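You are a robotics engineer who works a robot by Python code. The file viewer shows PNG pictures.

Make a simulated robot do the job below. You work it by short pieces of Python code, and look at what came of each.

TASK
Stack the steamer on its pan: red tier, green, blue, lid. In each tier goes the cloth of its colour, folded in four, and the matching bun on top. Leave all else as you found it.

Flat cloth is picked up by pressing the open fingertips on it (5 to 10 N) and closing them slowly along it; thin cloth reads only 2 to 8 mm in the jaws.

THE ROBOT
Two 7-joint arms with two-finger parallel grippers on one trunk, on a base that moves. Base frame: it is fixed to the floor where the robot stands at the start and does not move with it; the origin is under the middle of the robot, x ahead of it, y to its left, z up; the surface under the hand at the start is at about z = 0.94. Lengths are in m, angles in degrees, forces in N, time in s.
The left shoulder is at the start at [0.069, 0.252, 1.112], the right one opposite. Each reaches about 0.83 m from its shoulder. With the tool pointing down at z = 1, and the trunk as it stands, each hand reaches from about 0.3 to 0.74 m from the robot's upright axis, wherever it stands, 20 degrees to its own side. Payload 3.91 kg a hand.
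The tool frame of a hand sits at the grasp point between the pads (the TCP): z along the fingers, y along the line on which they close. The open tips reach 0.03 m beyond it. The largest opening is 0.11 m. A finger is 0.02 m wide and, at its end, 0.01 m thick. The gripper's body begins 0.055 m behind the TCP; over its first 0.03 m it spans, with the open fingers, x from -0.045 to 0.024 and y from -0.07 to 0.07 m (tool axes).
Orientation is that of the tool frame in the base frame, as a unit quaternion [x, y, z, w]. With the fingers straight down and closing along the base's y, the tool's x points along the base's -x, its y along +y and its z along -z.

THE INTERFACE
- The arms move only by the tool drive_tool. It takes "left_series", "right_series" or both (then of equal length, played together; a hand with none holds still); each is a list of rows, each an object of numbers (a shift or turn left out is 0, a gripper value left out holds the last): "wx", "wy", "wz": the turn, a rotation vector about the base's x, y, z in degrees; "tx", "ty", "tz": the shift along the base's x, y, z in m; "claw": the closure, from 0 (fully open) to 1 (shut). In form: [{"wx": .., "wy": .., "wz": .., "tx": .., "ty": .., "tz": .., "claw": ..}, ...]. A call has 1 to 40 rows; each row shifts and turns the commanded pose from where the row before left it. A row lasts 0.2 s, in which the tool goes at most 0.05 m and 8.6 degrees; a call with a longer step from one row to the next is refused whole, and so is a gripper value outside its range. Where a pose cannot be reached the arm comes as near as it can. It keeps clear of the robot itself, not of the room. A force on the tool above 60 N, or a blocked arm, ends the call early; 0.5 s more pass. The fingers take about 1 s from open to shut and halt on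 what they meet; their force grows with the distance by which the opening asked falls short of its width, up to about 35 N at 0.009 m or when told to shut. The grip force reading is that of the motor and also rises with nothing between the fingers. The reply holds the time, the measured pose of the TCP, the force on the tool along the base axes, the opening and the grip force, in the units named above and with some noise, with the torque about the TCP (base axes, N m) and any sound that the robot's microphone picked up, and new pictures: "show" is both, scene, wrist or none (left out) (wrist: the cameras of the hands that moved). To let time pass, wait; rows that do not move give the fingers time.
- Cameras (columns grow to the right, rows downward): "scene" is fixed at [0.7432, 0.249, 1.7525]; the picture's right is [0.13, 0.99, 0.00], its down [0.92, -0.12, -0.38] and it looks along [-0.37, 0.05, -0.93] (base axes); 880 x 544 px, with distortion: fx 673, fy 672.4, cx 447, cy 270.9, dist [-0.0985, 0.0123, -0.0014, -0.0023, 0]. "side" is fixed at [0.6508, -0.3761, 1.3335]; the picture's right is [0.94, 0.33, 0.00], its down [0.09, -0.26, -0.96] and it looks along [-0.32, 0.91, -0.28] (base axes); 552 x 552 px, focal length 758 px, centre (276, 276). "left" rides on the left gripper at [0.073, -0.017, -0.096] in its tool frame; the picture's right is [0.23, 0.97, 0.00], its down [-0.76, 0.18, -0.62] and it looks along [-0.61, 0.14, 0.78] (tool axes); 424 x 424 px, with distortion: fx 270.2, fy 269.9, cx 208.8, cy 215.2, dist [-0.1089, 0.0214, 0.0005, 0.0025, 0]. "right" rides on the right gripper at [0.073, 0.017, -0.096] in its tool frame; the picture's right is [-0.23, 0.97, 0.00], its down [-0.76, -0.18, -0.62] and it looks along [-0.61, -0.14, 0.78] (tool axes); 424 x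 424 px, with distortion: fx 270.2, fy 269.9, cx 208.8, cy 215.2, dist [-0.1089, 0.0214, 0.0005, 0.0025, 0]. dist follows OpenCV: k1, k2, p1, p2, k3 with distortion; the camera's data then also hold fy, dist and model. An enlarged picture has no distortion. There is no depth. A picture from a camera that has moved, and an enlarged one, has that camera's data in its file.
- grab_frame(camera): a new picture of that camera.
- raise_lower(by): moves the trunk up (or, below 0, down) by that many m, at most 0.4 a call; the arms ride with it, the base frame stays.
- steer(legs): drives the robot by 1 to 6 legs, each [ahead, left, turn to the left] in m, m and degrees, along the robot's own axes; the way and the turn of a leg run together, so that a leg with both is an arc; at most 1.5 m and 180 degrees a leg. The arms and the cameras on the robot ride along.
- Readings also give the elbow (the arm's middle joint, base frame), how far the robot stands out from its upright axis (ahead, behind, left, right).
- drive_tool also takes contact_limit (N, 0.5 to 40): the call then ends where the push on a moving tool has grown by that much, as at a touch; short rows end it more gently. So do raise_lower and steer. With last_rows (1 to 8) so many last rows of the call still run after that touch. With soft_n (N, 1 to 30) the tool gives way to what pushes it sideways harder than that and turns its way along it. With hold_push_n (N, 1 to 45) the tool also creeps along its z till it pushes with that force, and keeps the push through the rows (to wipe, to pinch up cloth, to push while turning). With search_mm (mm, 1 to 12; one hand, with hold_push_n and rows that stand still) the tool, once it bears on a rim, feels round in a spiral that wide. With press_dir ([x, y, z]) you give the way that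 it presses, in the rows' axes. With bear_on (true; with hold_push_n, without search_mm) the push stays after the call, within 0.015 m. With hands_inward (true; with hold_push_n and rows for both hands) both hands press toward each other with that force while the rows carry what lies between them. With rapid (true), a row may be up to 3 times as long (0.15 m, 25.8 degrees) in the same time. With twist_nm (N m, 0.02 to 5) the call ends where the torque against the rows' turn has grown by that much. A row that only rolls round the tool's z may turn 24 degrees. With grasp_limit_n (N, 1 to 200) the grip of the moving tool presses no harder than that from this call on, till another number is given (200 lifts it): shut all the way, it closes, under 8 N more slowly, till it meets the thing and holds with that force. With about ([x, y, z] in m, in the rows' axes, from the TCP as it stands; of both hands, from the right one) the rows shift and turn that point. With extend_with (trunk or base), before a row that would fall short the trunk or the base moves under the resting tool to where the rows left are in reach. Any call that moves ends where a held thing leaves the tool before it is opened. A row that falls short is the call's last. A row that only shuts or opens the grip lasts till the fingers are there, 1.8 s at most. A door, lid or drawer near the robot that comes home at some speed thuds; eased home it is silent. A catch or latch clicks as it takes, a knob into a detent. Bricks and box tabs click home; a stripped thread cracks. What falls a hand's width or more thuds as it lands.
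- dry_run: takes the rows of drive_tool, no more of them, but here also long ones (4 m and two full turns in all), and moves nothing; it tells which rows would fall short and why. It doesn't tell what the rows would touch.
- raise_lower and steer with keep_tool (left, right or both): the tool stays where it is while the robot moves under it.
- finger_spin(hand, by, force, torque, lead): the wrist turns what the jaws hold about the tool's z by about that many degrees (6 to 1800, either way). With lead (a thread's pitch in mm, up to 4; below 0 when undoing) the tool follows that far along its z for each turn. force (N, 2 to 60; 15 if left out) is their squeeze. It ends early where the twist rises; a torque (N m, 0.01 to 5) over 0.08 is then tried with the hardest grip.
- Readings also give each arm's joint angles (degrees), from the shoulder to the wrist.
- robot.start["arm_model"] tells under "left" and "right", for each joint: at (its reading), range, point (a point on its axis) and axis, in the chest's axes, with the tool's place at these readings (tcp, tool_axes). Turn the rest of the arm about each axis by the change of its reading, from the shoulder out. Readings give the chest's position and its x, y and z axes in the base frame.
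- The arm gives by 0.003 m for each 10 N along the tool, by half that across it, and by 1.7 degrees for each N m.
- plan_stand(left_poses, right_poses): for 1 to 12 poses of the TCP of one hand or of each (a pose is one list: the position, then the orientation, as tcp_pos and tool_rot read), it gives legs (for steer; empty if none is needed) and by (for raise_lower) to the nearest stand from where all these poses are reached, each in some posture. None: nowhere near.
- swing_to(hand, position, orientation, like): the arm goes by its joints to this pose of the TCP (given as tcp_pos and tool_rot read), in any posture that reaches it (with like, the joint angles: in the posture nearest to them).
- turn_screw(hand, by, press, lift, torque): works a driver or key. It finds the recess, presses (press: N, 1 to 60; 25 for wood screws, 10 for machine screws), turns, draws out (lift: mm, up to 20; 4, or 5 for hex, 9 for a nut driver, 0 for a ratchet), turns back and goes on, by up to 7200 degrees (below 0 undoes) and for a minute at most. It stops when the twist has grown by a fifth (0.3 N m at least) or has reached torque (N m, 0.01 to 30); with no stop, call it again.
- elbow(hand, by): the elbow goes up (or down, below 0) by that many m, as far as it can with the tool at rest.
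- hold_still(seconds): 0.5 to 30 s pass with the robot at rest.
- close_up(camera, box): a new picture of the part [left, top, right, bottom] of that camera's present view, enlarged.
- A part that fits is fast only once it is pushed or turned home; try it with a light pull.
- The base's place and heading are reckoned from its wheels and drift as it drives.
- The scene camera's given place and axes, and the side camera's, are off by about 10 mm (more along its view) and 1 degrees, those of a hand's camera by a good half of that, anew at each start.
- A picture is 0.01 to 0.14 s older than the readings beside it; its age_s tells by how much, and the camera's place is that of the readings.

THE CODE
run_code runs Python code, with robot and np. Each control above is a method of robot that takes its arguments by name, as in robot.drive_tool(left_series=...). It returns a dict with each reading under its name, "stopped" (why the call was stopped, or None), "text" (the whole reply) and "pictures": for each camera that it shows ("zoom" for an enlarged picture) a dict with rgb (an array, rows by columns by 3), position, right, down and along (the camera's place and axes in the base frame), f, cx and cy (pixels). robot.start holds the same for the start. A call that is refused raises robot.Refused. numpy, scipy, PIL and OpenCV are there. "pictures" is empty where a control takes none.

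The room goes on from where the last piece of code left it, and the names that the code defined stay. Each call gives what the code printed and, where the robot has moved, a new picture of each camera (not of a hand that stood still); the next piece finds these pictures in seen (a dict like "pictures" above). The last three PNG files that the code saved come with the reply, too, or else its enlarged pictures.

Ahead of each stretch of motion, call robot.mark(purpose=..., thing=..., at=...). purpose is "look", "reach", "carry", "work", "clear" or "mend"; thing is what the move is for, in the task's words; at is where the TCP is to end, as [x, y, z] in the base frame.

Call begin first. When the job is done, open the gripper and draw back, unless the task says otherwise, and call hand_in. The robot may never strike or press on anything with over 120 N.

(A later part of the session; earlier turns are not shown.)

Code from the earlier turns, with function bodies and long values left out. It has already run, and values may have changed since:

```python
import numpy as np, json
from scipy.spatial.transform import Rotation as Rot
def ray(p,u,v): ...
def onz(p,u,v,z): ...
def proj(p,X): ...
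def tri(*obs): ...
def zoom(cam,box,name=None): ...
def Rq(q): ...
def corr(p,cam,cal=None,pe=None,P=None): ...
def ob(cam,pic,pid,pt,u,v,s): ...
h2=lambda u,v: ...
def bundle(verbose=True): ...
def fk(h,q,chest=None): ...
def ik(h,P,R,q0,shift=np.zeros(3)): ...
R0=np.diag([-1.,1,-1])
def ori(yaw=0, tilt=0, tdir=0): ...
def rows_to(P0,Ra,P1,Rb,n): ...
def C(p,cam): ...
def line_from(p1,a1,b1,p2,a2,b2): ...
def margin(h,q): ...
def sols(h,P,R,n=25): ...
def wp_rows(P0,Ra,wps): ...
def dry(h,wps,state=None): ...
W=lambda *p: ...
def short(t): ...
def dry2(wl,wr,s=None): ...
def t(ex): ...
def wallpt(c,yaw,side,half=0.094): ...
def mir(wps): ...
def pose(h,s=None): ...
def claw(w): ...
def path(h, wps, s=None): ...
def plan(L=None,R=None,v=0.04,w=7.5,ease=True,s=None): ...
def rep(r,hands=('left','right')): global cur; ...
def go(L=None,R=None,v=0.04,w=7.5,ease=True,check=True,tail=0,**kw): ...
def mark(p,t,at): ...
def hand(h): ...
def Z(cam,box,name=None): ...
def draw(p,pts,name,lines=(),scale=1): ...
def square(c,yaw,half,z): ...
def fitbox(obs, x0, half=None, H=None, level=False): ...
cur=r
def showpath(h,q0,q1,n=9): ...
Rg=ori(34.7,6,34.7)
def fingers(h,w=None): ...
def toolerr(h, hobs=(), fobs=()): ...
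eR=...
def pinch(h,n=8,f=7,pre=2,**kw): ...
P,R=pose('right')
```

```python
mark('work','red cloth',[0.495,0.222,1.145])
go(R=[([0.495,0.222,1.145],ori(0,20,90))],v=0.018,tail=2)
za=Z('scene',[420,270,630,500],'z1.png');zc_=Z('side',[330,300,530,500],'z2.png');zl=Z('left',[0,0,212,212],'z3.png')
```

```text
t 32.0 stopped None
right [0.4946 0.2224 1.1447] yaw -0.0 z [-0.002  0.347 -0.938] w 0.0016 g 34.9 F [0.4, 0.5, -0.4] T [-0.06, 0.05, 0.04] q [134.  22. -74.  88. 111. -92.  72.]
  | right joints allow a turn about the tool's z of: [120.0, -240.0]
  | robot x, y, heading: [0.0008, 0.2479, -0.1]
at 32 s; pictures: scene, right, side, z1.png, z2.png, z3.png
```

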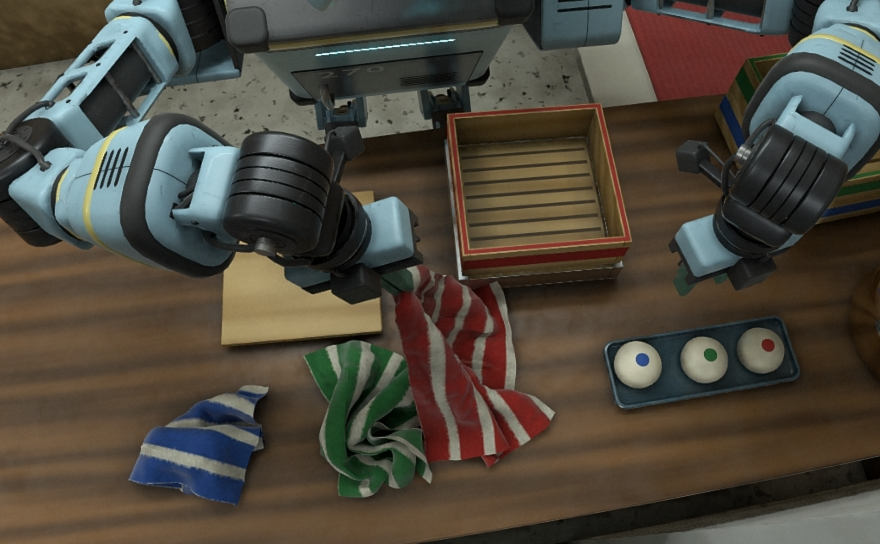

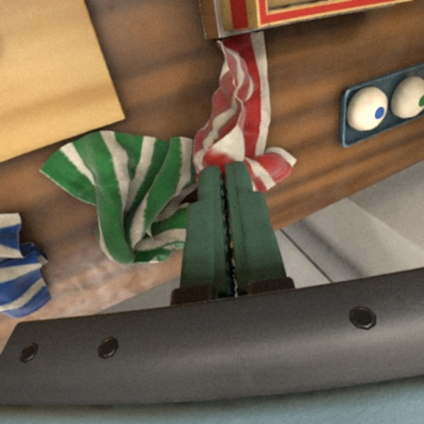

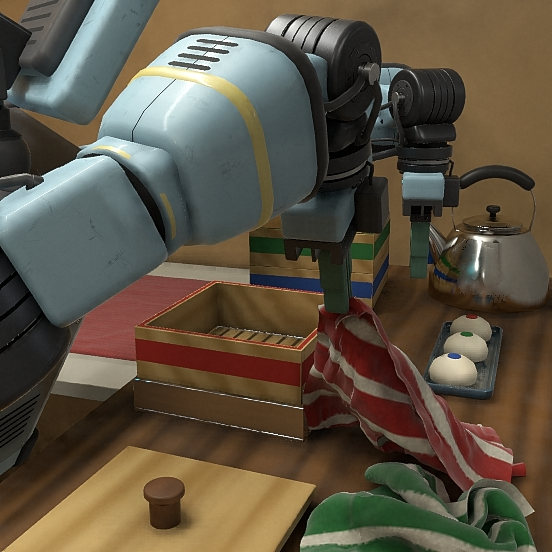

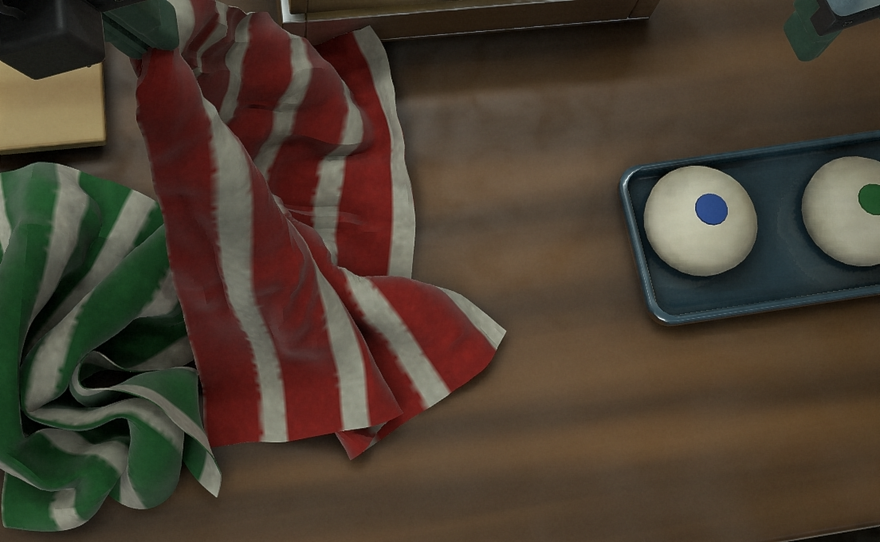

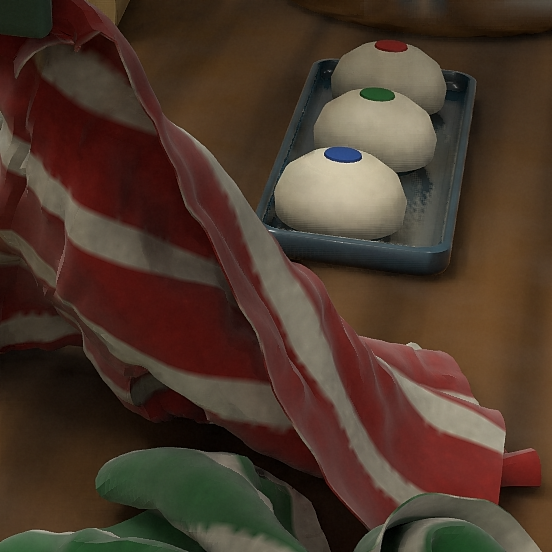

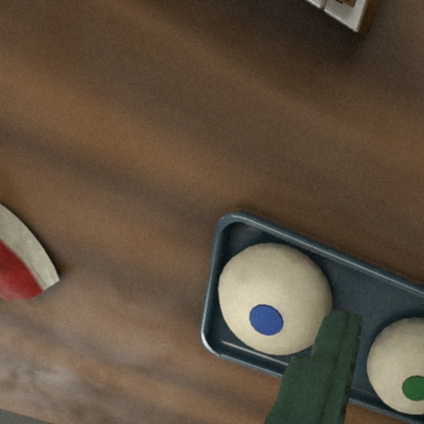

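```python
print('W1',onz(za,369,26,0.947),'W2',onz(za,506,331,0.947))
b=np.array([0,0.248,0])
A=lambda *p:np.array(p)+b   # robot-relative -> base frame at this stand
park_r=(A(.45,-.25,1.1),R0);park_l=(A(.45,.42,1.1),R0)
def tl(w): print('L',short(dry2([(A(.5,.3,1.1),R0)]+w,[park_r]*(len(w)+1))))
def tr(w): print('R',short(dry2([park_l]*(len(w)+1),[(A(.45,-.05,1.1),R0)]+w)))
for y in (0.2,0.17,0.14,0.1):
    print(y)
    tl([(A(.5,y,.975),R0),(A(.4,y,.975),R0),(A(.35,y,.975),R0),(A(.45,y,1.1),R0),(A(.55,y,1.1),R0),(A(.45,y,1.2),ori(0,20,0)),(A(.4,y,1.25),ori(0,20,0))])
    tr([(A(.45,y,.975),R0),(A(.38,y,.975),R0),(A(.41,y,1.15),ori(90)),(A(.34,y,1.1),ori(90)),(A(.28,y,1.02),ori(90))])
```

```text
W1 [0.4311 0.351  0.947 ] W2 [0.6062 0.393  0.947 ]
0.2
L ok
R  row 2, 3, 4, 5, 6 (row 2: the arm would meet the robot's body; short by 0.058 m and 0.0 degrees; no clear posture reaches the last pose from here; it
0.17
L  row 6 (row 6: joint 2 at its end (1 is at the shoulder); short by 0.021 m and 0.0 degrees; another posture of the arm reaches the last pose
R  row 2, 3, 4, 5, 6 (row 2: the arm would meet the robot's body; short by 0.021 m and 0.0 degrees; the last pose is in reach with the trunk moved by 0.
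0.14
L  row 6, 7 (row 6: joint 2 at its end (1 is at the shoulder); short by 0.068 m and 0.0 degrees; another posture of the arm reaches the last pose
R  row 4, 5, 6 (row 4: the arm would meet the robot's body; short by 0.069 m and 35.0 degrees; the last pose is in reach with the trunk moved by 0.05 m
0.1
L  row 2, 3, 5, 6, 7, 8 (row 2: joint 2 at its end (1 is at the shoulder); short by 0.041 m and 0.0 degrees; another posture of the arm reaches the last
R ok
at 32 s; pictures: scene, side
```

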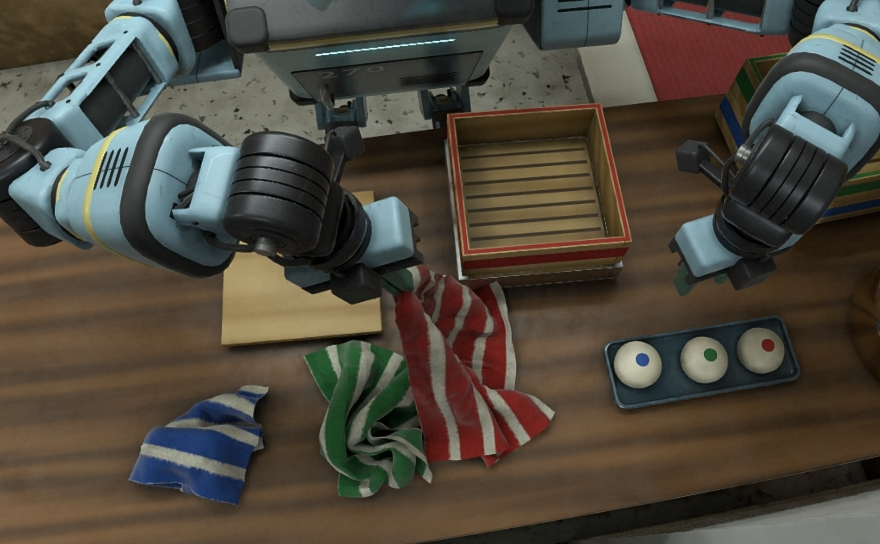

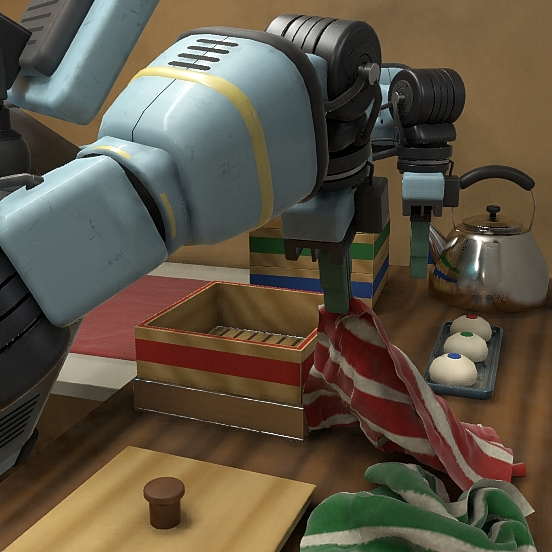

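```python
for tgt,tilt,td in (([0.53,0.27,1.35],30,60),([0.53,0.27,1.35],40,45),([0.52,0.25,1.36],35,60)):
    wr=[([0.525,0.265,1.24],ori(0,25,75)),(tgt,ori(0,tilt,td))]
    wl=[([0.42,0.59,1.13],ori(10)),([0.33,0.625,1.14],ori(10))]
    print(tgt,tilt,td,short(dry2(wl,wr)))
```

```text
[0.53, 0.27, 1.35] 30 60 ok
[0.53, 0.27, 1.35] 40 45 ok
[0.52, 0.25, 1.36] 35 60 ok
at 32 s; pictures: scene, side
```

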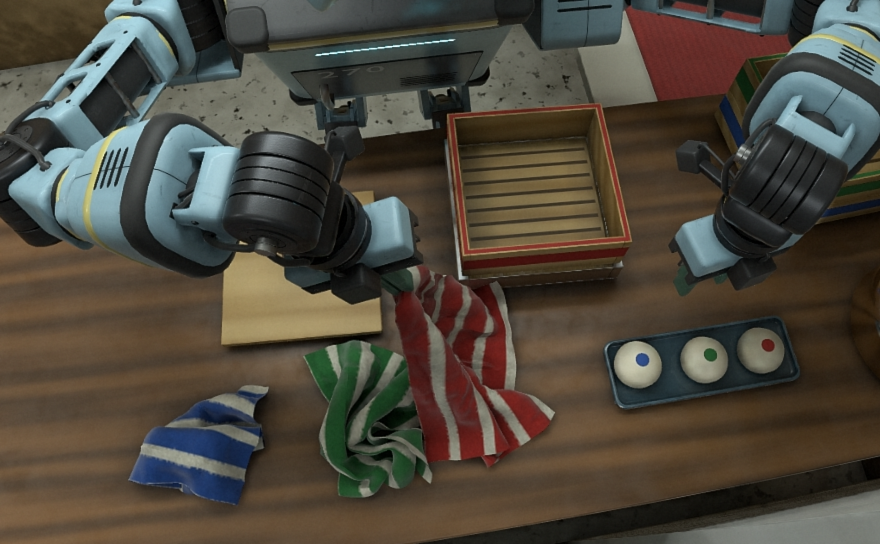

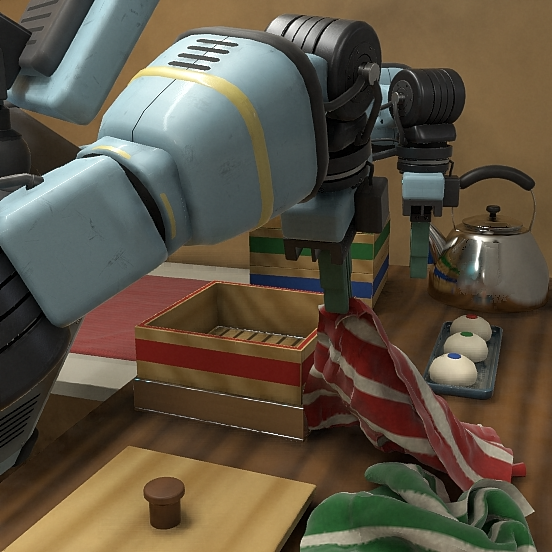

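```python
mark('carry','red cloth',[0.53,0.27,1.35])
go(R=[([0.525,0.265,1.24],ori(0,25,75)),([0.53,0.27,1.35],ori(0,30,60))],v=0.028,tail=3)
zc_=Z('side',[250,90,550,470],'z2.png');za=Z('scene',[350,160,650,470],'z1.png')
```

```text
t 34.6 stopped None
right [0.5307 0.2702 1.35  ] yaw 3.8 z [ 0.251  0.435 -0.865] w 0.0016 g 34.9 F [0.3, -0.1, -0.5] T [0.02, 0.03, 0.05] q [154.   3. -69.  49. 108. -99.  58.]
  | right joints allow a turn about the tool's z of: [120.0, -230.0]
  | robot x, y, heading: [0.0008, 0.2479, -0.1]
at 36 s; pictures: scene, right, side, z2.png, z1.png
```

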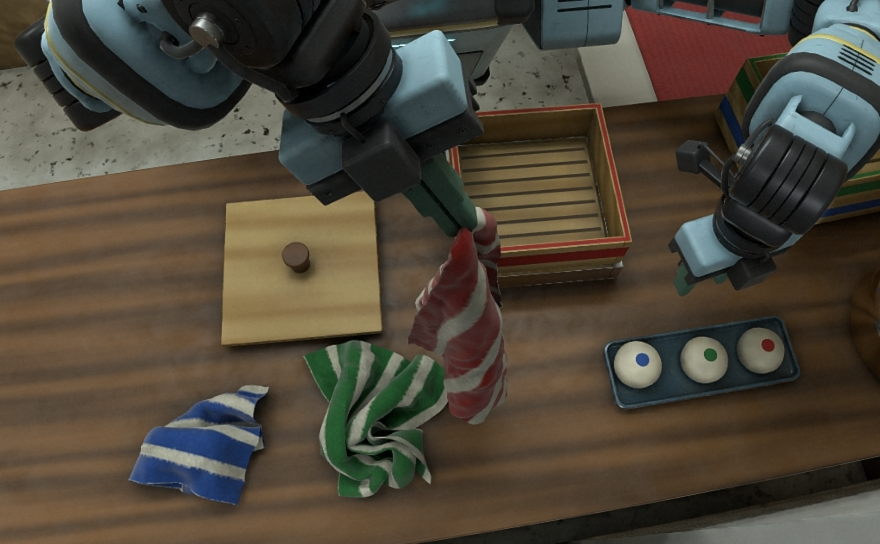

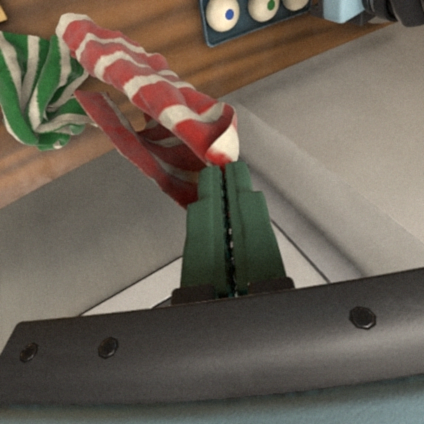

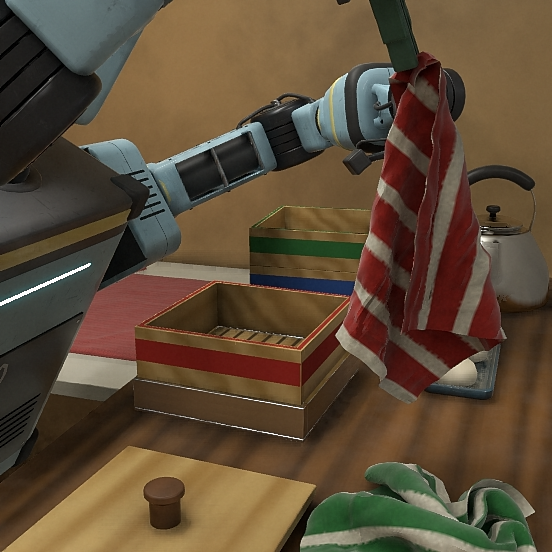

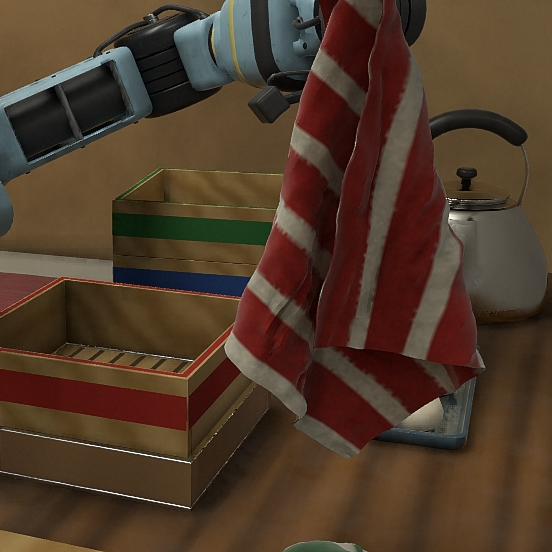

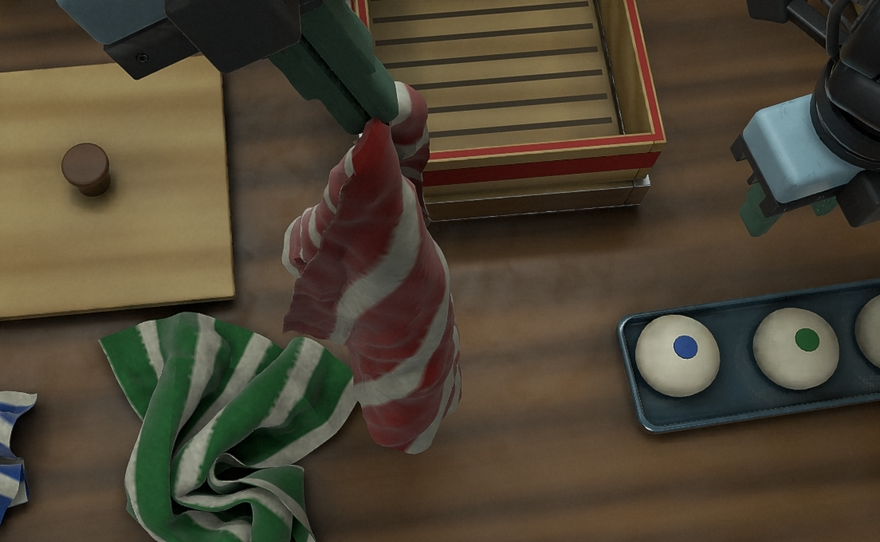

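```python
zs1=Z('side',[325,250,515,420],'z1.png');zs2=Z('scene',[390,270,530,440],'z2.png');zr_=Z('right',[40,0,260,220],'z3.png')
print('R2',tri((zc_,315,347),(za,284,331)))
print('w1',tri((zc_,349,347),(za,333,340)))
print('w2a',tri((zc_,403,353),(za,353,385)))
print('w2b',tri((zc_,426,359),(za,358,404)))
print('w3',tri((zc_,478,366),(za,408,452)))
P,R=pose('right');print('tip',P+0.03*R[:,2])
```

```text
R2 (array([0.5435, 0.2349, 1.1006]), [0.008986794893865679, 0.008986794893865451])
w1 (array([0.5552, 0.2627, 1.0941]), [0.004717541771446807, 0.004717541771446953])
w2a (array([0.5848, 0.2708, 1.0918]), [0.0023340858593891077, 0.002334085859389087])
w2b (array([0.5971, 0.2722, 1.0894]), [0.000758746842385107, 0.0007587468423851872])
w3 (array([0.6265, 0.2969, 1.0798]), [0.00030438217053721885, 0.00030438217053701736])
tip [0.5382 0.2832 1.324 ]
at 39 s; pictures: z1.png, z2.png, z3.png
```

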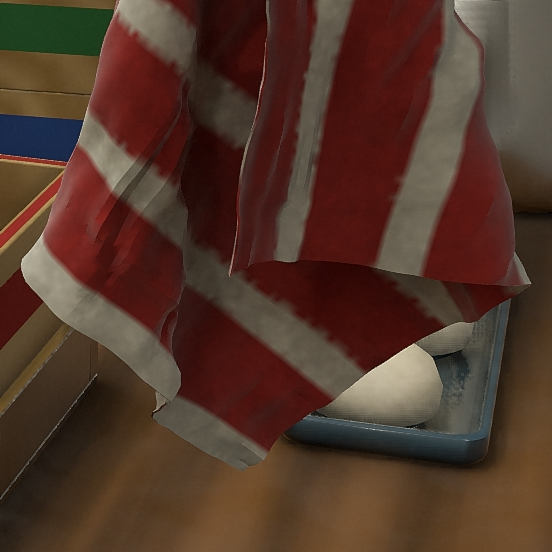

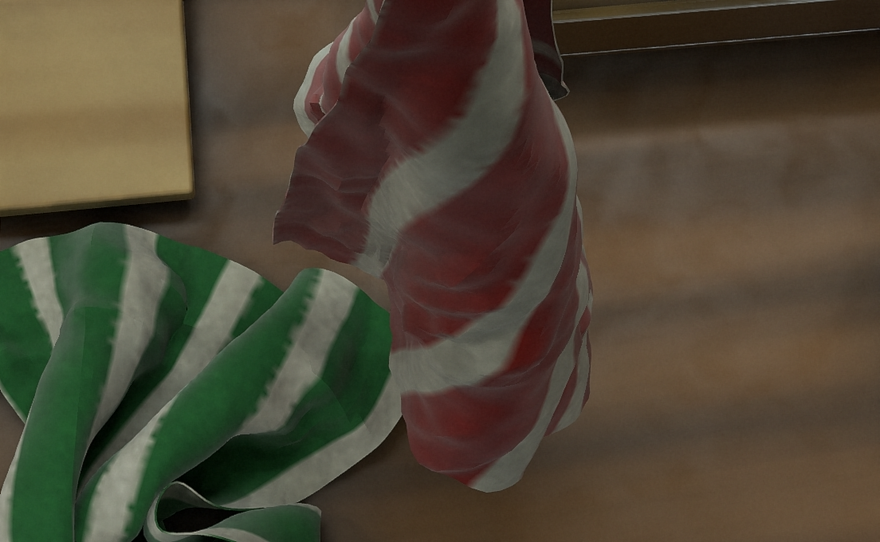

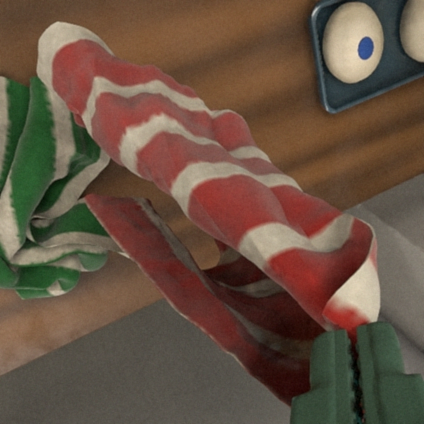

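```python
def hor(head,pitch=0):
    # fingers point along heading `head`, pitched down by pitch, camera on top
    a=np.radians(head);p_=np.radians(pitch)
    z=np.array([np.cos(a)*np.cos(p_),np.sin(a)*np.cos(p_),-np.sin(p_)]);x=np.array([np.cos(a)*np.sin(p_),np.sin(a)*np.sin(p_),np.cos(p_)])
    return np.c_[x,np.cross(z,x),z]
chF=dict(cur);chF['chest position']=[0.0528,-0.10,1.1211]
BOX=[([.236,.30,.9],[.45,.515,1.044]),([.205,.70,.9],[.42,.92,1.075]),([.19,-1,0],[.74,1.2,.99]),([.44,.82,.9],[.72,1.05,1.16])]
def clearance(h,q,ch):
    P,T,pts,_=fk(h,q,ch);S=[(pts[3],0.065),(pts[4],0.05),((pts[4]+pts[5])/2,0.065),(pts[5],0.055),(P-T[:,2]*0.08,0.075),(P+T[:,2]*0.02,0.03),((pts[2]+pts[3])/2,0.045)]
    return min(np.linalg.norm(np.maximum(0,np.maximum(np.array(lo)-X,X-np.array(hi))))-r for X,r in S for lo,hi in BOX)
def swingcheck(h,q0,q1,ch):
    Ps=np.array([fk(h,q0+(q1-q0)*s,ch)[0] for s in np.linspace(0,1,21)]);a,b_=Ps[0],Ps[-1];d=b_-a
    t=np.clip((Ps-a)@d/(d@d),0,1);dev=np.linalg.norm(Ps-a-np.outer(t,d),axis=1).max()
    return dev,min(a[2],b_[2])-Ps[:,2].min(),min(clearance(h,q0+(q1-q0)*s,ch) for s in np.linspace(0,1,21))
sh=np.array([0,-0.348,0])
for q0 in ([30,123,-1,87,-57,92,-89],[39,111,21,127,-54,100,-57],cur['left_joint angles']):
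    q0=np.array(q0,float);print('from',fk('left',q0,chF)[0])
    for Pt,Rt in (([0.52,0.10,1.14],hor(-90)),([0.52,0.10,1.16],hor(-70)),([0.5,0.12,1.2],hor(-90,40))):
        for j1,j3 in ((165,-110),(140,-90)):
            q1,e,a=ik('left',np.array(Pt),Rt,np.array([j1,45,j3,95,10,60,-20.]),shift=sh)
            print('  ',Pt,q1.round(0),round(e+a),np.round(swingcheck('left',q0,q1,chF),3))
```

```text
from [0.4023 0.4721 1.1295]
   [0.52, 0.1, 1.14] [ 133.   62. -104.   97.    8.   57.  -93.] 0 [ 0.092  0.089 -0.046]
   [0.52, 0.1, 1.14] [118.  63. -84.  97.  -3.  56. -84.] 0 [ 0.089  0.085 -0.039]
   [0.52, 0.1, 1.16] [ 135.   71. -101.  112.    3.   29.  -86.] 0 [ 0.075  0.066 -0.023]
   [0.52, 0.1, 1.16] [121.  71. -84. 112.  -9.  29. -75.] 0 [ 0.078  0.067 -0.024]
   [0.5, 0.12, 1.2] [ 163.   54. -116.   91.  -23.   73.  -59.] 0 [ 0.105  0.087 -0.03 ]
   [0.5, 0.12, 1.2] [149.  57. -96.  91. -33.  77. -51.] 0 [ 0.094  0.077 -0.03 ]
from [0.3138 0.2734 1.1269]
   [0.52, 0.1, 1.14] [ 133.   62. -104.   97.    8.   57.  -93.] 0 [0.019 0.017 0.007]
   [0.52, 0.1, 1.14] [118.  63. -84.  97.  -3.  56. -84.] 0 [ 0.017  0.015 -0.01 ]
   [0.52, 0.1, 1.16] [ 135.   71. -101.  112.    3.   29.  -86.] 0 [0.023 0.013 0.031]
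   [0.52, 0.1, 1.16] [121.  71. -84. 112.  -9.  29. -75.] 0 [0.019 0.013 0.015]
   [0.5, 0.12, 1.2] [ 163.   54. -116.   91.  -23.   73.  -59.] 0 [0.038 0.013 0.028]
   [0.5, 0.12, 1.2] [149.  57. -96.  91. -33.  77. -51.] 0 [0.044 0.008 0.022]
from [0.5105 0.2064 1.0993]
   [0.52, 0.1, 1.14] [ 133.   62. -104.   97.    8.   57.  -93.] 0 [ 0.164  0.014 -0.014]
   [0.52, 0.1, 1.14] [118.  63. -84.  97.  -3.  56. -84.] 0 [ 0.161  0.012 -0.018]
   [0.52, 0.1, 1.16] [ 135.   71. -101.  112.    3.   29.  -86.] 0 [0.131 0.    0.023]
   [0.52, 0.1, 1.16] [121.  71. -84. 112.  -9.  29. -75.] 0 [0.127 0.    0.013]
   [0.5, 0.12, 1.2] [ 163.   54. -116.   91.  -23.   73.  -59.] 0 [0.212 0.01  0.003]
   [0.5, 0.12, 1.2] [149.  57. -96.  91. -33.  77. -51.] 0 [0.216 0.001 0.011]
at 39 s; pictures: none, as the robot has not moved
```

```python
mark('carry','red cloth',[0.53,-0.09,1.43])
r=robot.raise_lower(by=0.09);rep(r);print(r['chest position'],r['chest axes'],r['stands out'],r['trunk travel left (down, up)'])
r=robot.steer(legs=[[0,-0.35,0]]);rep(r);print(r['chest position'],r['stands out'])
```

```text
t 40.6 stopped None
left [0.5117 0.5549 1.1872] yaw 9.9 z [-0.002  0.002 -1.   ] w 0.0348 g 0.0 F [-0.1, 0.6, 0.4] T [-0.09, -0.02, 0.0] q [ -23.  141.   43.   88.  -54.   82. -139.]
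right [0.533  0.2694 1.4373] yaw 3.3 z [ 0.249  0.434 -0.866] w 0.0016 g 35.0 F [0.7, 0.0, -0.4] T [0.0, 0.06, 0.06] q [ 133.   -7.  -36.   40.   72. -111.   52.]
  | robot x, y, heading: [0.0009, 0.2479, -0.1]
[0.0228, 0.2488, 1.2173] [[0.9515, -0.0018, -0.3077], [0.0019, 1.0, -0.0001], [0.3077, -0.0005, 0.9515]] [0.56, 0.28, 0.53, 0.31] [-0.466, 0.048]
t 44.7 stopped None
left [0.5095 0.2092 1.1896] yaw 9.9 z [ 0.004  0.    -1.   ] w 0.0348 g 0.0 F [0.0, 0.0, 0.1] T [0.01, 0.0, 0.0] q [ -23.  141.   44.   88.  -54.   82. -139.]
right [ 0.5299 -0.0757  1.4394] yaw 3.3 z [ 0.252  0.432 -0.866] w 0.0016 g 34.9 F [0.5, 0.3, -0.5] T [-0.04, 0.05, 0.04] q [ 133.   -7.  -36.   40.   72. -111.   52.]
  | robot x, y, heading: [0.0011, -0.0962, -0.0]
[0.0208, -0.0968, 1.2173] [0.56, 0.28, 0.53, 0.31]
at 45 s; pictures: scene, right, left, side
```

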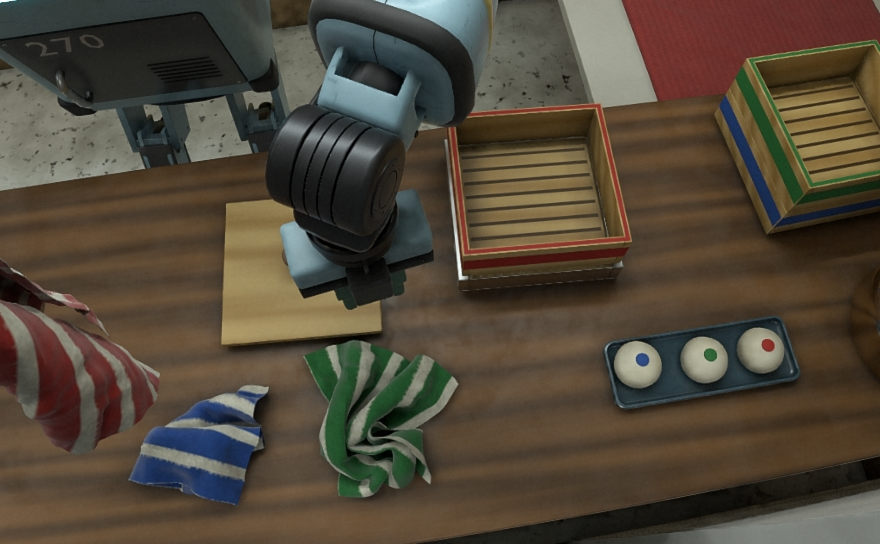

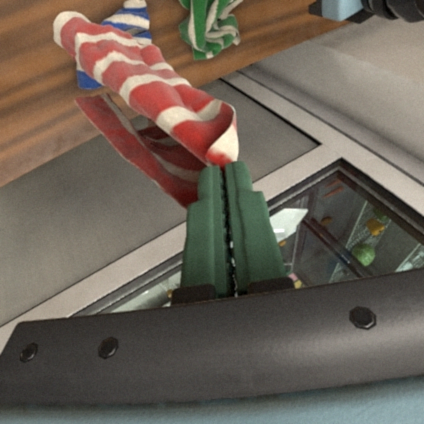

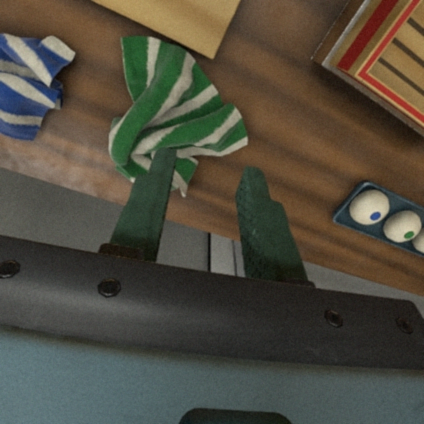

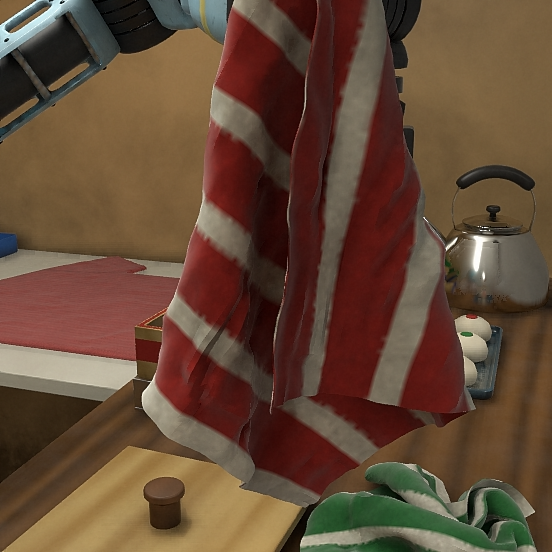

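```python
def turnpath(P0,P1,y0,y1,t0,t1,td0,td1,n=4):
    return [(np.array(P0)+(np.array(P1)-P0)*s,ori(y0+(y1-y0)*s,t0+(t1-t0)*s,td0+(td1-td0)*s)) for s in np.linspace(0,1,n+1)[1:]]
P,R=pose('right')
for tgt,tl_ in (([0.47,-0.04,1.36],0),([0.47,-0.04,1.36],10),([0.46,-0.06,1.34],0)):
    print(tgt,tl_,short(dry('right',turnpath(P,tgt,0,195,30,tl_,60,30))))
print(cur['left_elbow'],cur['right_elbow'])
```

```text
[0.47, -0.04, 1.36] 0  row 4 (row 4: the arm would meet the robot's body; short by 0.023 m and 44.0 degrees; no clear posture reaches the last pose from here; it does with 
[0.47, -0.04, 1.36] 10 ok
[0.46, -0.06, 1.34] 0 ok
[0.2351, 0.3479, 1.402] [0.325, -0.292, 1.3738]
at 48 s; pictures: scene, side
```

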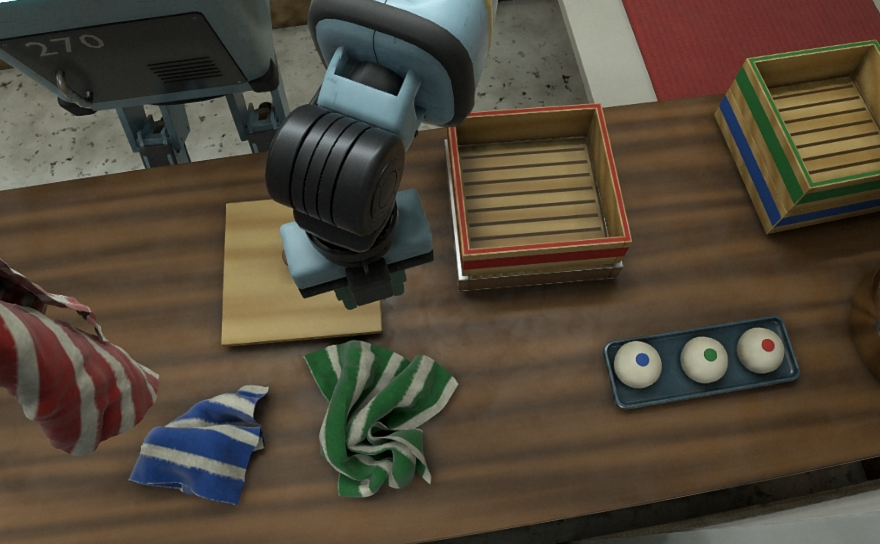

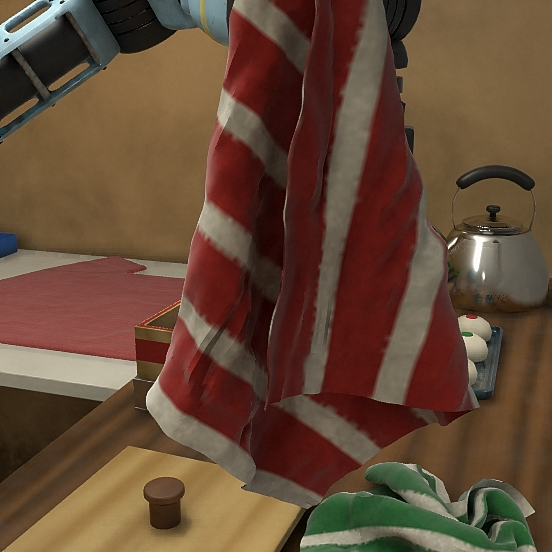

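```python
P,R=pose('right')
mark('work','red cloth',[0.475,-0.06,1.355])
go(R=turnpath(P,[0.475,-0.06,1.355],0,195,30,7,60,30),tail=4,w=8.2)
zs2=Z('scene',[0,180,250,450],'z2.png');zl=Z('left',[0,0,212,212],'z3.png')
```

```text
t 54.3 stopped None
right [ 0.4745 -0.0622  1.355 ] yaw -165.0 z [ 0.105  0.06  -0.993] w 0.0014 g 34.9 F [-0.3, 0.0, -0.3] T [0.02, -0.03, -0.03] q [ 142.   -2.  -81.   53.  111. -109. -133.]
  | right joints allow a turn about the tool's z of: [320.0, -40.0]
  | robot x, y, heading: [0.0011, -0.0965, -0.0]
at 56 s; pictures: scene, right, side, z2.png, z3.png
```

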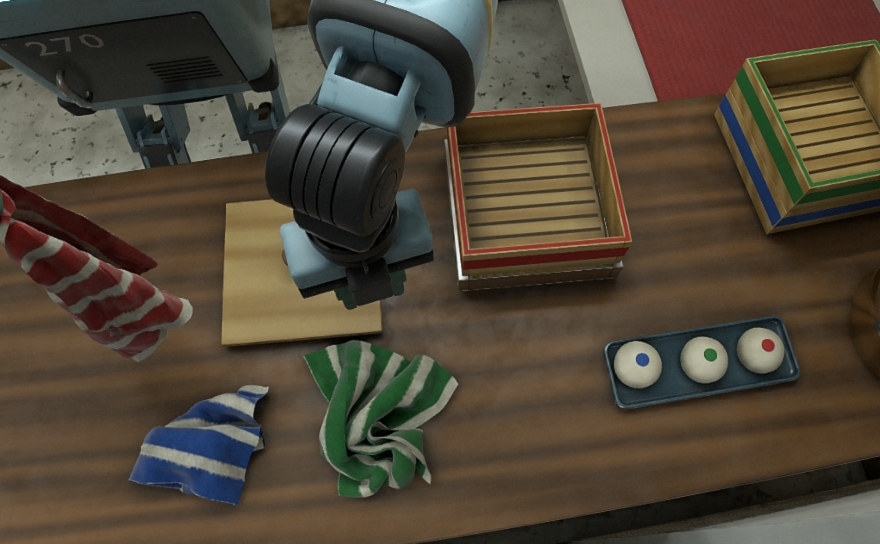

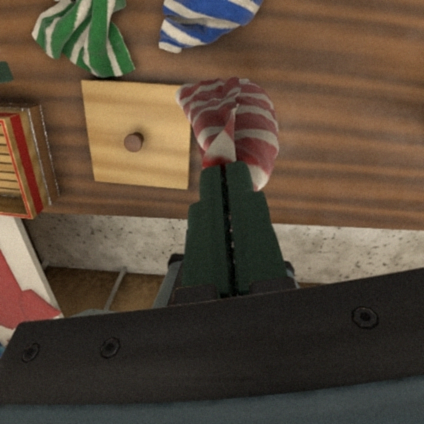

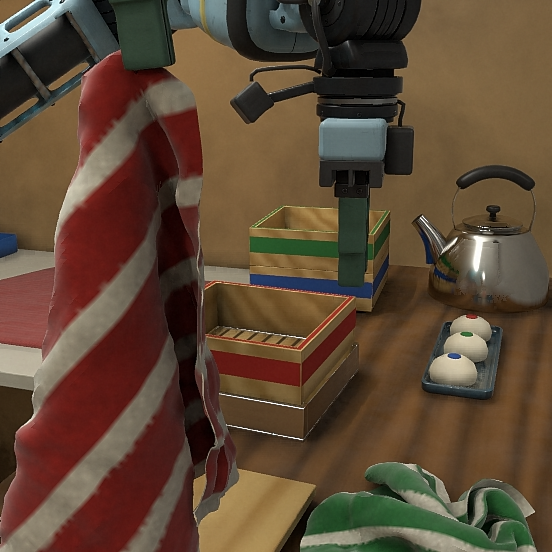

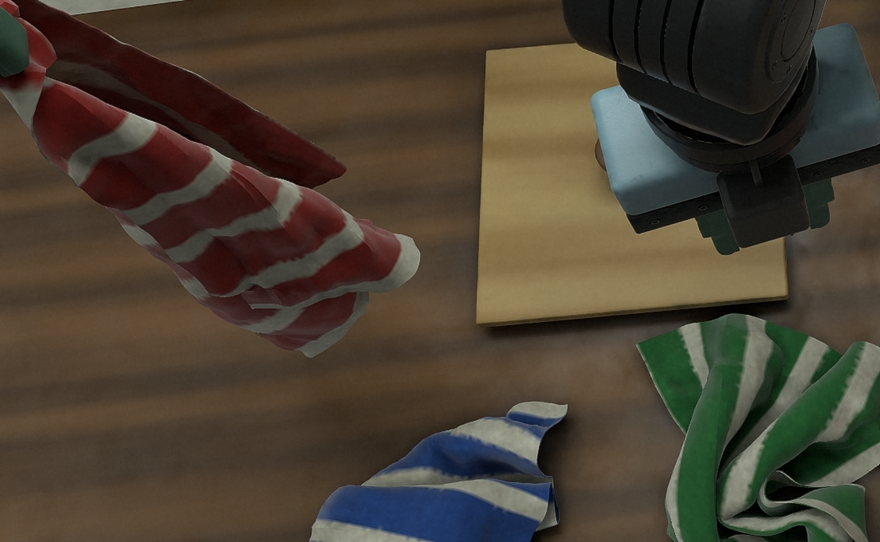

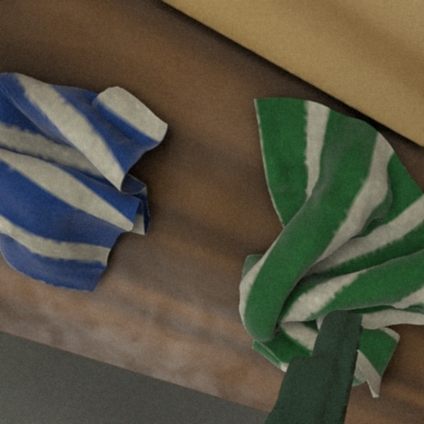

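```python
P,R=pose('right');tipR=P+0.03*R[:,2]+eR
o,d=ray(zs2,346,171)
for z in (1.09,1.10,1.11): X=o+d*(z-o[2])/d[2];print(X,np.linalg.norm(X-tipR))
q0=np.array(cur['left_joint angles'])
for hd in (-80,-70):
  for pit in (0,10):
    Rt=hor(hd,pit);Pt=np.array([0.44,-0.02,1.115])-Rt[:,2]*0.10
    for j1,j3 in ((165,-110),(140,-90)):
        q1,e,a=ik('left',Pt,Rt,np.array([j1,45,j3,95,10,60,-60.]))
        print(hd,pit,Pt,q1.round(0),round(e+a),np.round(swingcheck('left',q0,q1,cur),3),fk('left',q1)[2][3])
```

```text
[ 0.42   -0.0255  1.09  ] 0.246068576719672
[ 0.4249 -0.0214  1.1   ] 0.23598534027063792
[ 0.4298 -0.0172  1.11  ] 0.22607863186860444
-80 0 [0.4226 0.0785 1.115 ] [ 117.   71. -119.  118.   20.   37. -123.] 0 [0.188 0.    0.005] [0.1734 0.4603 1.2182]
-80 0 [0.4226 0.0785 1.115 ] [ 101.   73. -100.  118.   10.   35. -114.] 0 [0.176 0.001 0.007] [0.1653 0.4631 1.1921]
-80 10 [0.4229 0.077  1.1324] [ 129.   71. -123.  121.    4.   32. -102.] 0 [0.199 0.005 0.025] [0.1682 0.4609 1.2432]
-80 10 [0.4229 0.077  1.1324] [ 115.   73. -106.  121.   -7.   32.  -92.] 0 [0.191 0.009 0.026] [0.1638 0.4643 1.2178]
-70 0 [0.4058 0.074  1.115 ] [ 111.   77. -114.  129.   31.   23. -136.] 0 [0.16  0.    0.018] [0.1434 0.4717 1.206 ]
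-70 0 [0.4058 0.074  1.115 ] [  94.   78.  -94.  129.   20.   21. -125.] 0 [0.145 0.    0.02 ] [0.1364 0.4729 1.1855]
-70 10 [0.4063 0.0725 1.1324] [ 128.   77. -122.  131.    1.   16.  -98.] 0 [0.183 0.    0.034] [0.1401 0.4722 1.2312]
-70 10 [0.4063 0.0725 1.1324] [ 116.   78. -108.  131.  -11.   16.  -88.] 0 [0.178 0.006 0.031] [0.1373 0.4736 1.2158]
at 56 s; pictures: none, as the robot has not moved
```

```python
Rt=hor(-80,10);Pt=np.array([0.423,0.077,1.136])
q1,e,a=ik('left',Pt,Rt,np.array([128,71,-121,121,2,32,-100.]));print(q1,np.round(swingcheck('left',q0,q1,cur),3))
mark('reach','red cloth',Pt)
r=robot.swing_to(hand='left',position=list(map(float,Pt)),orientation=list(map(float,Rot.from_matrix(Rt).as_quat())),like=list(map(float,q1)));rep(r,['left']);print(r['left_elbow'])
zs2=Z('scene',[0,180,250,450],'z2.png');zl=Z('left',[100,20,340,260],'z3.png')
```

```text
[ 127.9624   71.688  -121.3377  120.7811    2.0521   31.8863  -99.633 ] [0.198 0.007 0.027]
t 62.7 stopped None
left [0.4231 0.0769 1.1362] yaw 100.0 z [ 0.17  -0.97  -0.171] w 0.0348 g 0.1 F [-0.1, -0.4, -0.3] T [-0.02, -0.01, 0.02] q [ 122.   73. -115.  121.   -2.   32.  -96.]
  | robot x, y, heading: [0.0011, -0.0965, -0.0]
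[0.166, 0.463, 1.2299]
at 63 s; pictures: scene, left, side, z2.png, z3.png
```

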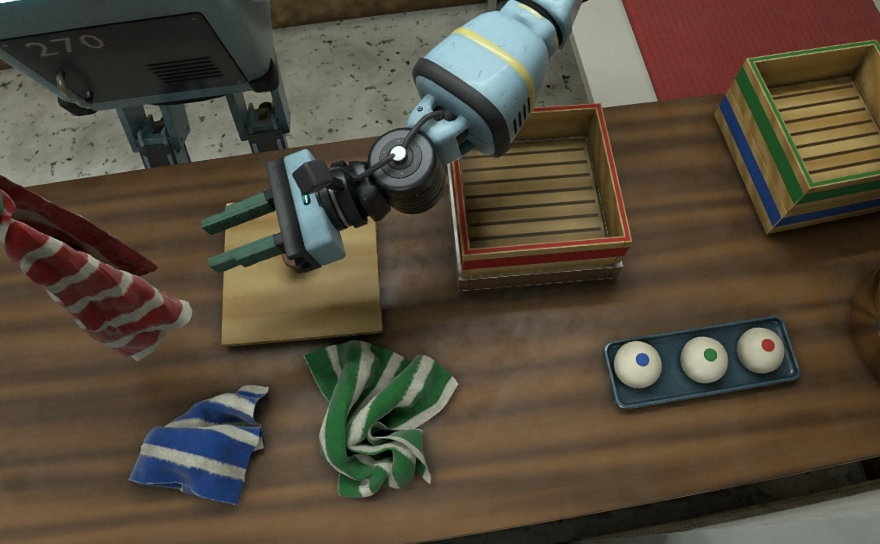

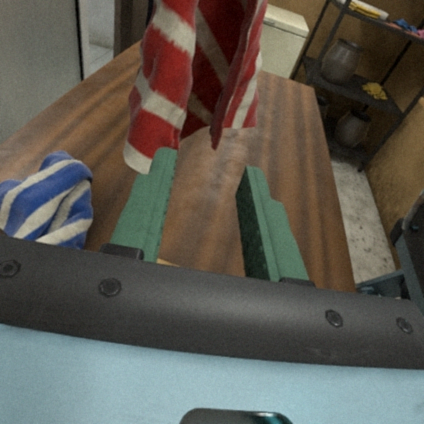

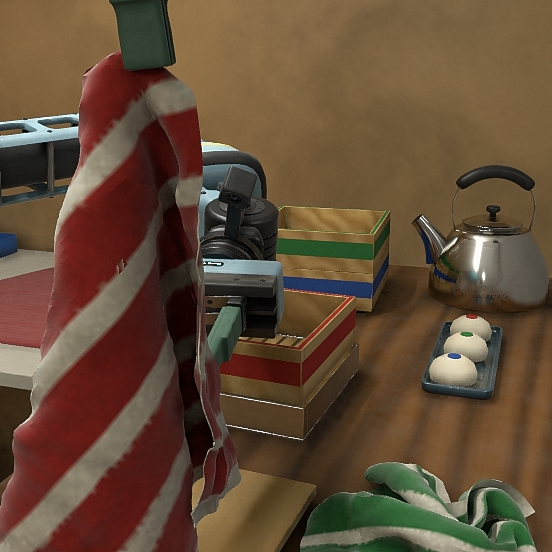

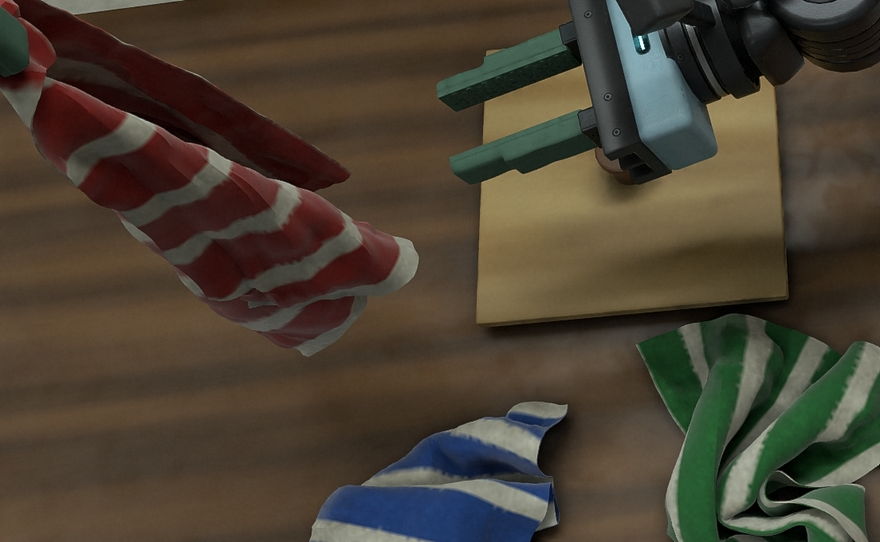

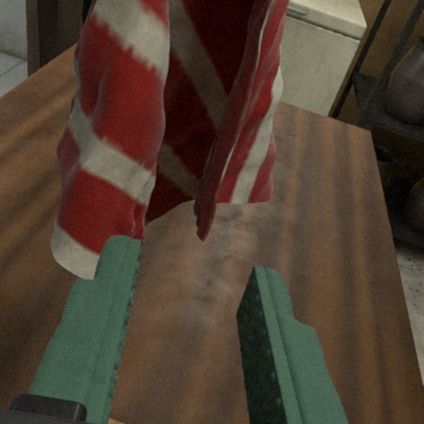

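```python
X,e=tri((zs2,349,177),(zl,202,240));print(X,e)
print('bottom edge',tri((zs2,306,191),(zl,195,205)))
eL=toolerr('left',[],[(zs2,[0.009,0.0174,0.03],446,101),(zs2,[0.009,-0.0174,0.03],449,158)])
R2w=X
tipg=R2w+Rt[:,2]*0.02+Rt[:,0]*0.012
Pg=tipg-0.03*Rt[:,2];print(Pg)
mark('reach','red cloth',Pg)
go(L=[(Pg-Rt[:,2]*0.035,Rt),(Pg,Rt)],v=0.022)
zs2=Z('scene',[60,180,280,380],'z2.png');zl=Z('left',[100,20,340,260],'z3.png');print(cur['left_elbow'])
```

```text
[ 0.4303 -0.0183  1.1028] [0.00020902730098505999, 0.0002090273009849819]
bottom edge (array([ 0.4386, -0.0383,  1.1078]), [0.0009743101626634526, 0.0009743101626634506])
e [-0.0119 -0.007  -0.0215] res mm [-2.3  0.2  2.2 -0.2]
[ 0.4289 -0.0107  1.1164]
t 64.3 stopped None
left [ 0.4287 -0.0105  1.1166] yaw 99.9 z [ 0.17  -0.969 -0.177] w 0.0348 g 0.1 F [0.0, -0.2, -0.2] T [-0.04, -0.01, 0.02] q [ 114.   60. -109.  122.    4.   17. -102.]
  | left joints allow a turn about the tool's z of: [130.0, -320.0]
  | robot x, y, heading: [0.0011, -0.0965, -0.0]
[0.234, 0.426, 1.2219]
at 66 s; pictures: scene, left, side, z2.png, z3.png
```

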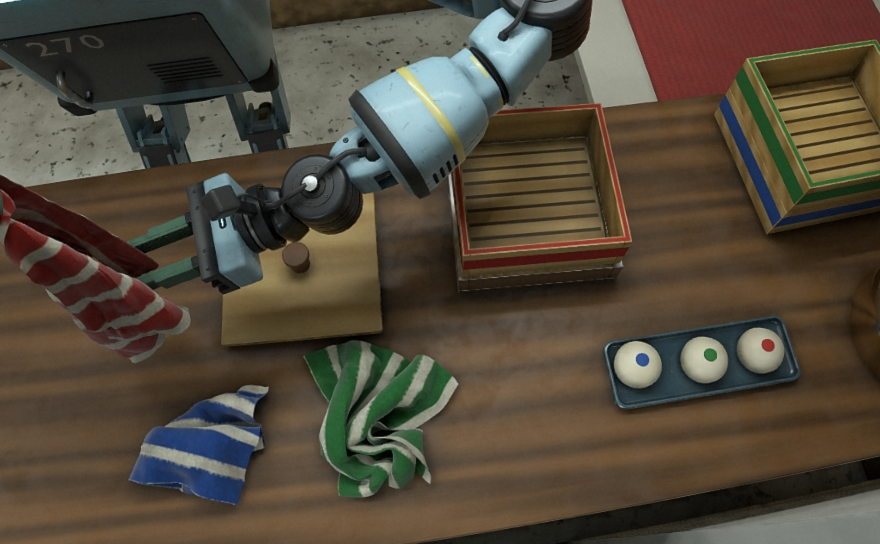

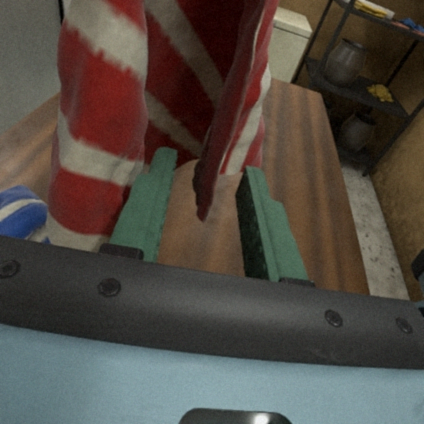

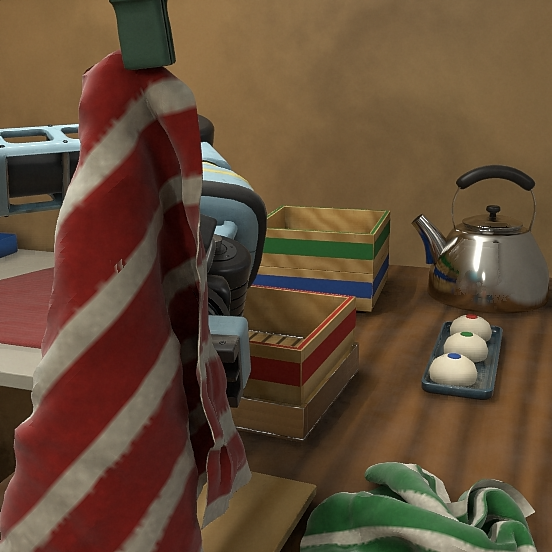

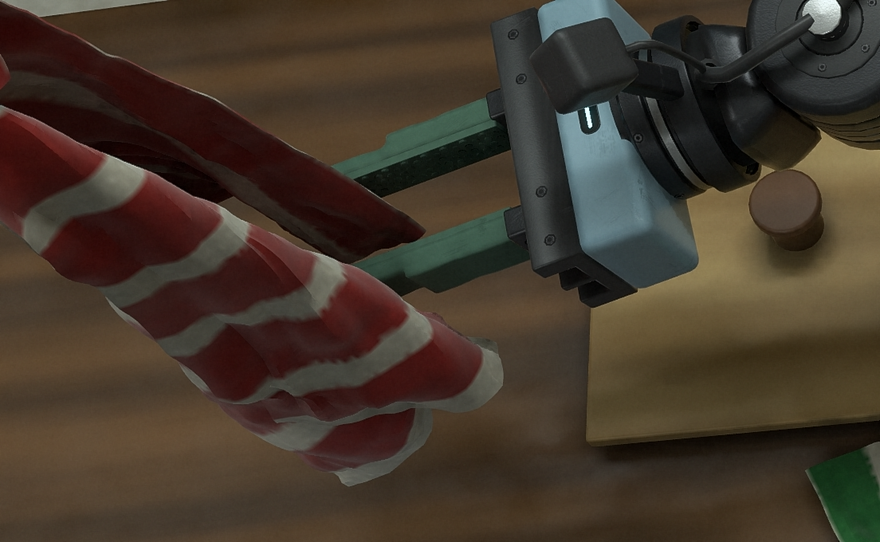

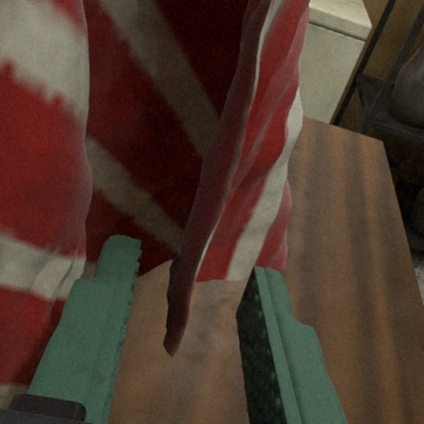

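```python
print(proj(zl,X),proj(zs2,X))
X2,e=tri((zs2,425,233),(zl,171,356));P,R=pose('left');print(X2,e,'tool',R.T@(X2-P))
draw(zs2,[X2],'z1.png',fingers('left'))
```

```text
[[179.075  350.1166]] [[412.2394 240.6181]]
[ 0.4315 -0.0101  1.1096] [0.000682997103118579, 0.0006829971031186158] tool [-0.0069 -0.0028  0.0013]
at 66 s; pictures: z1.png
```

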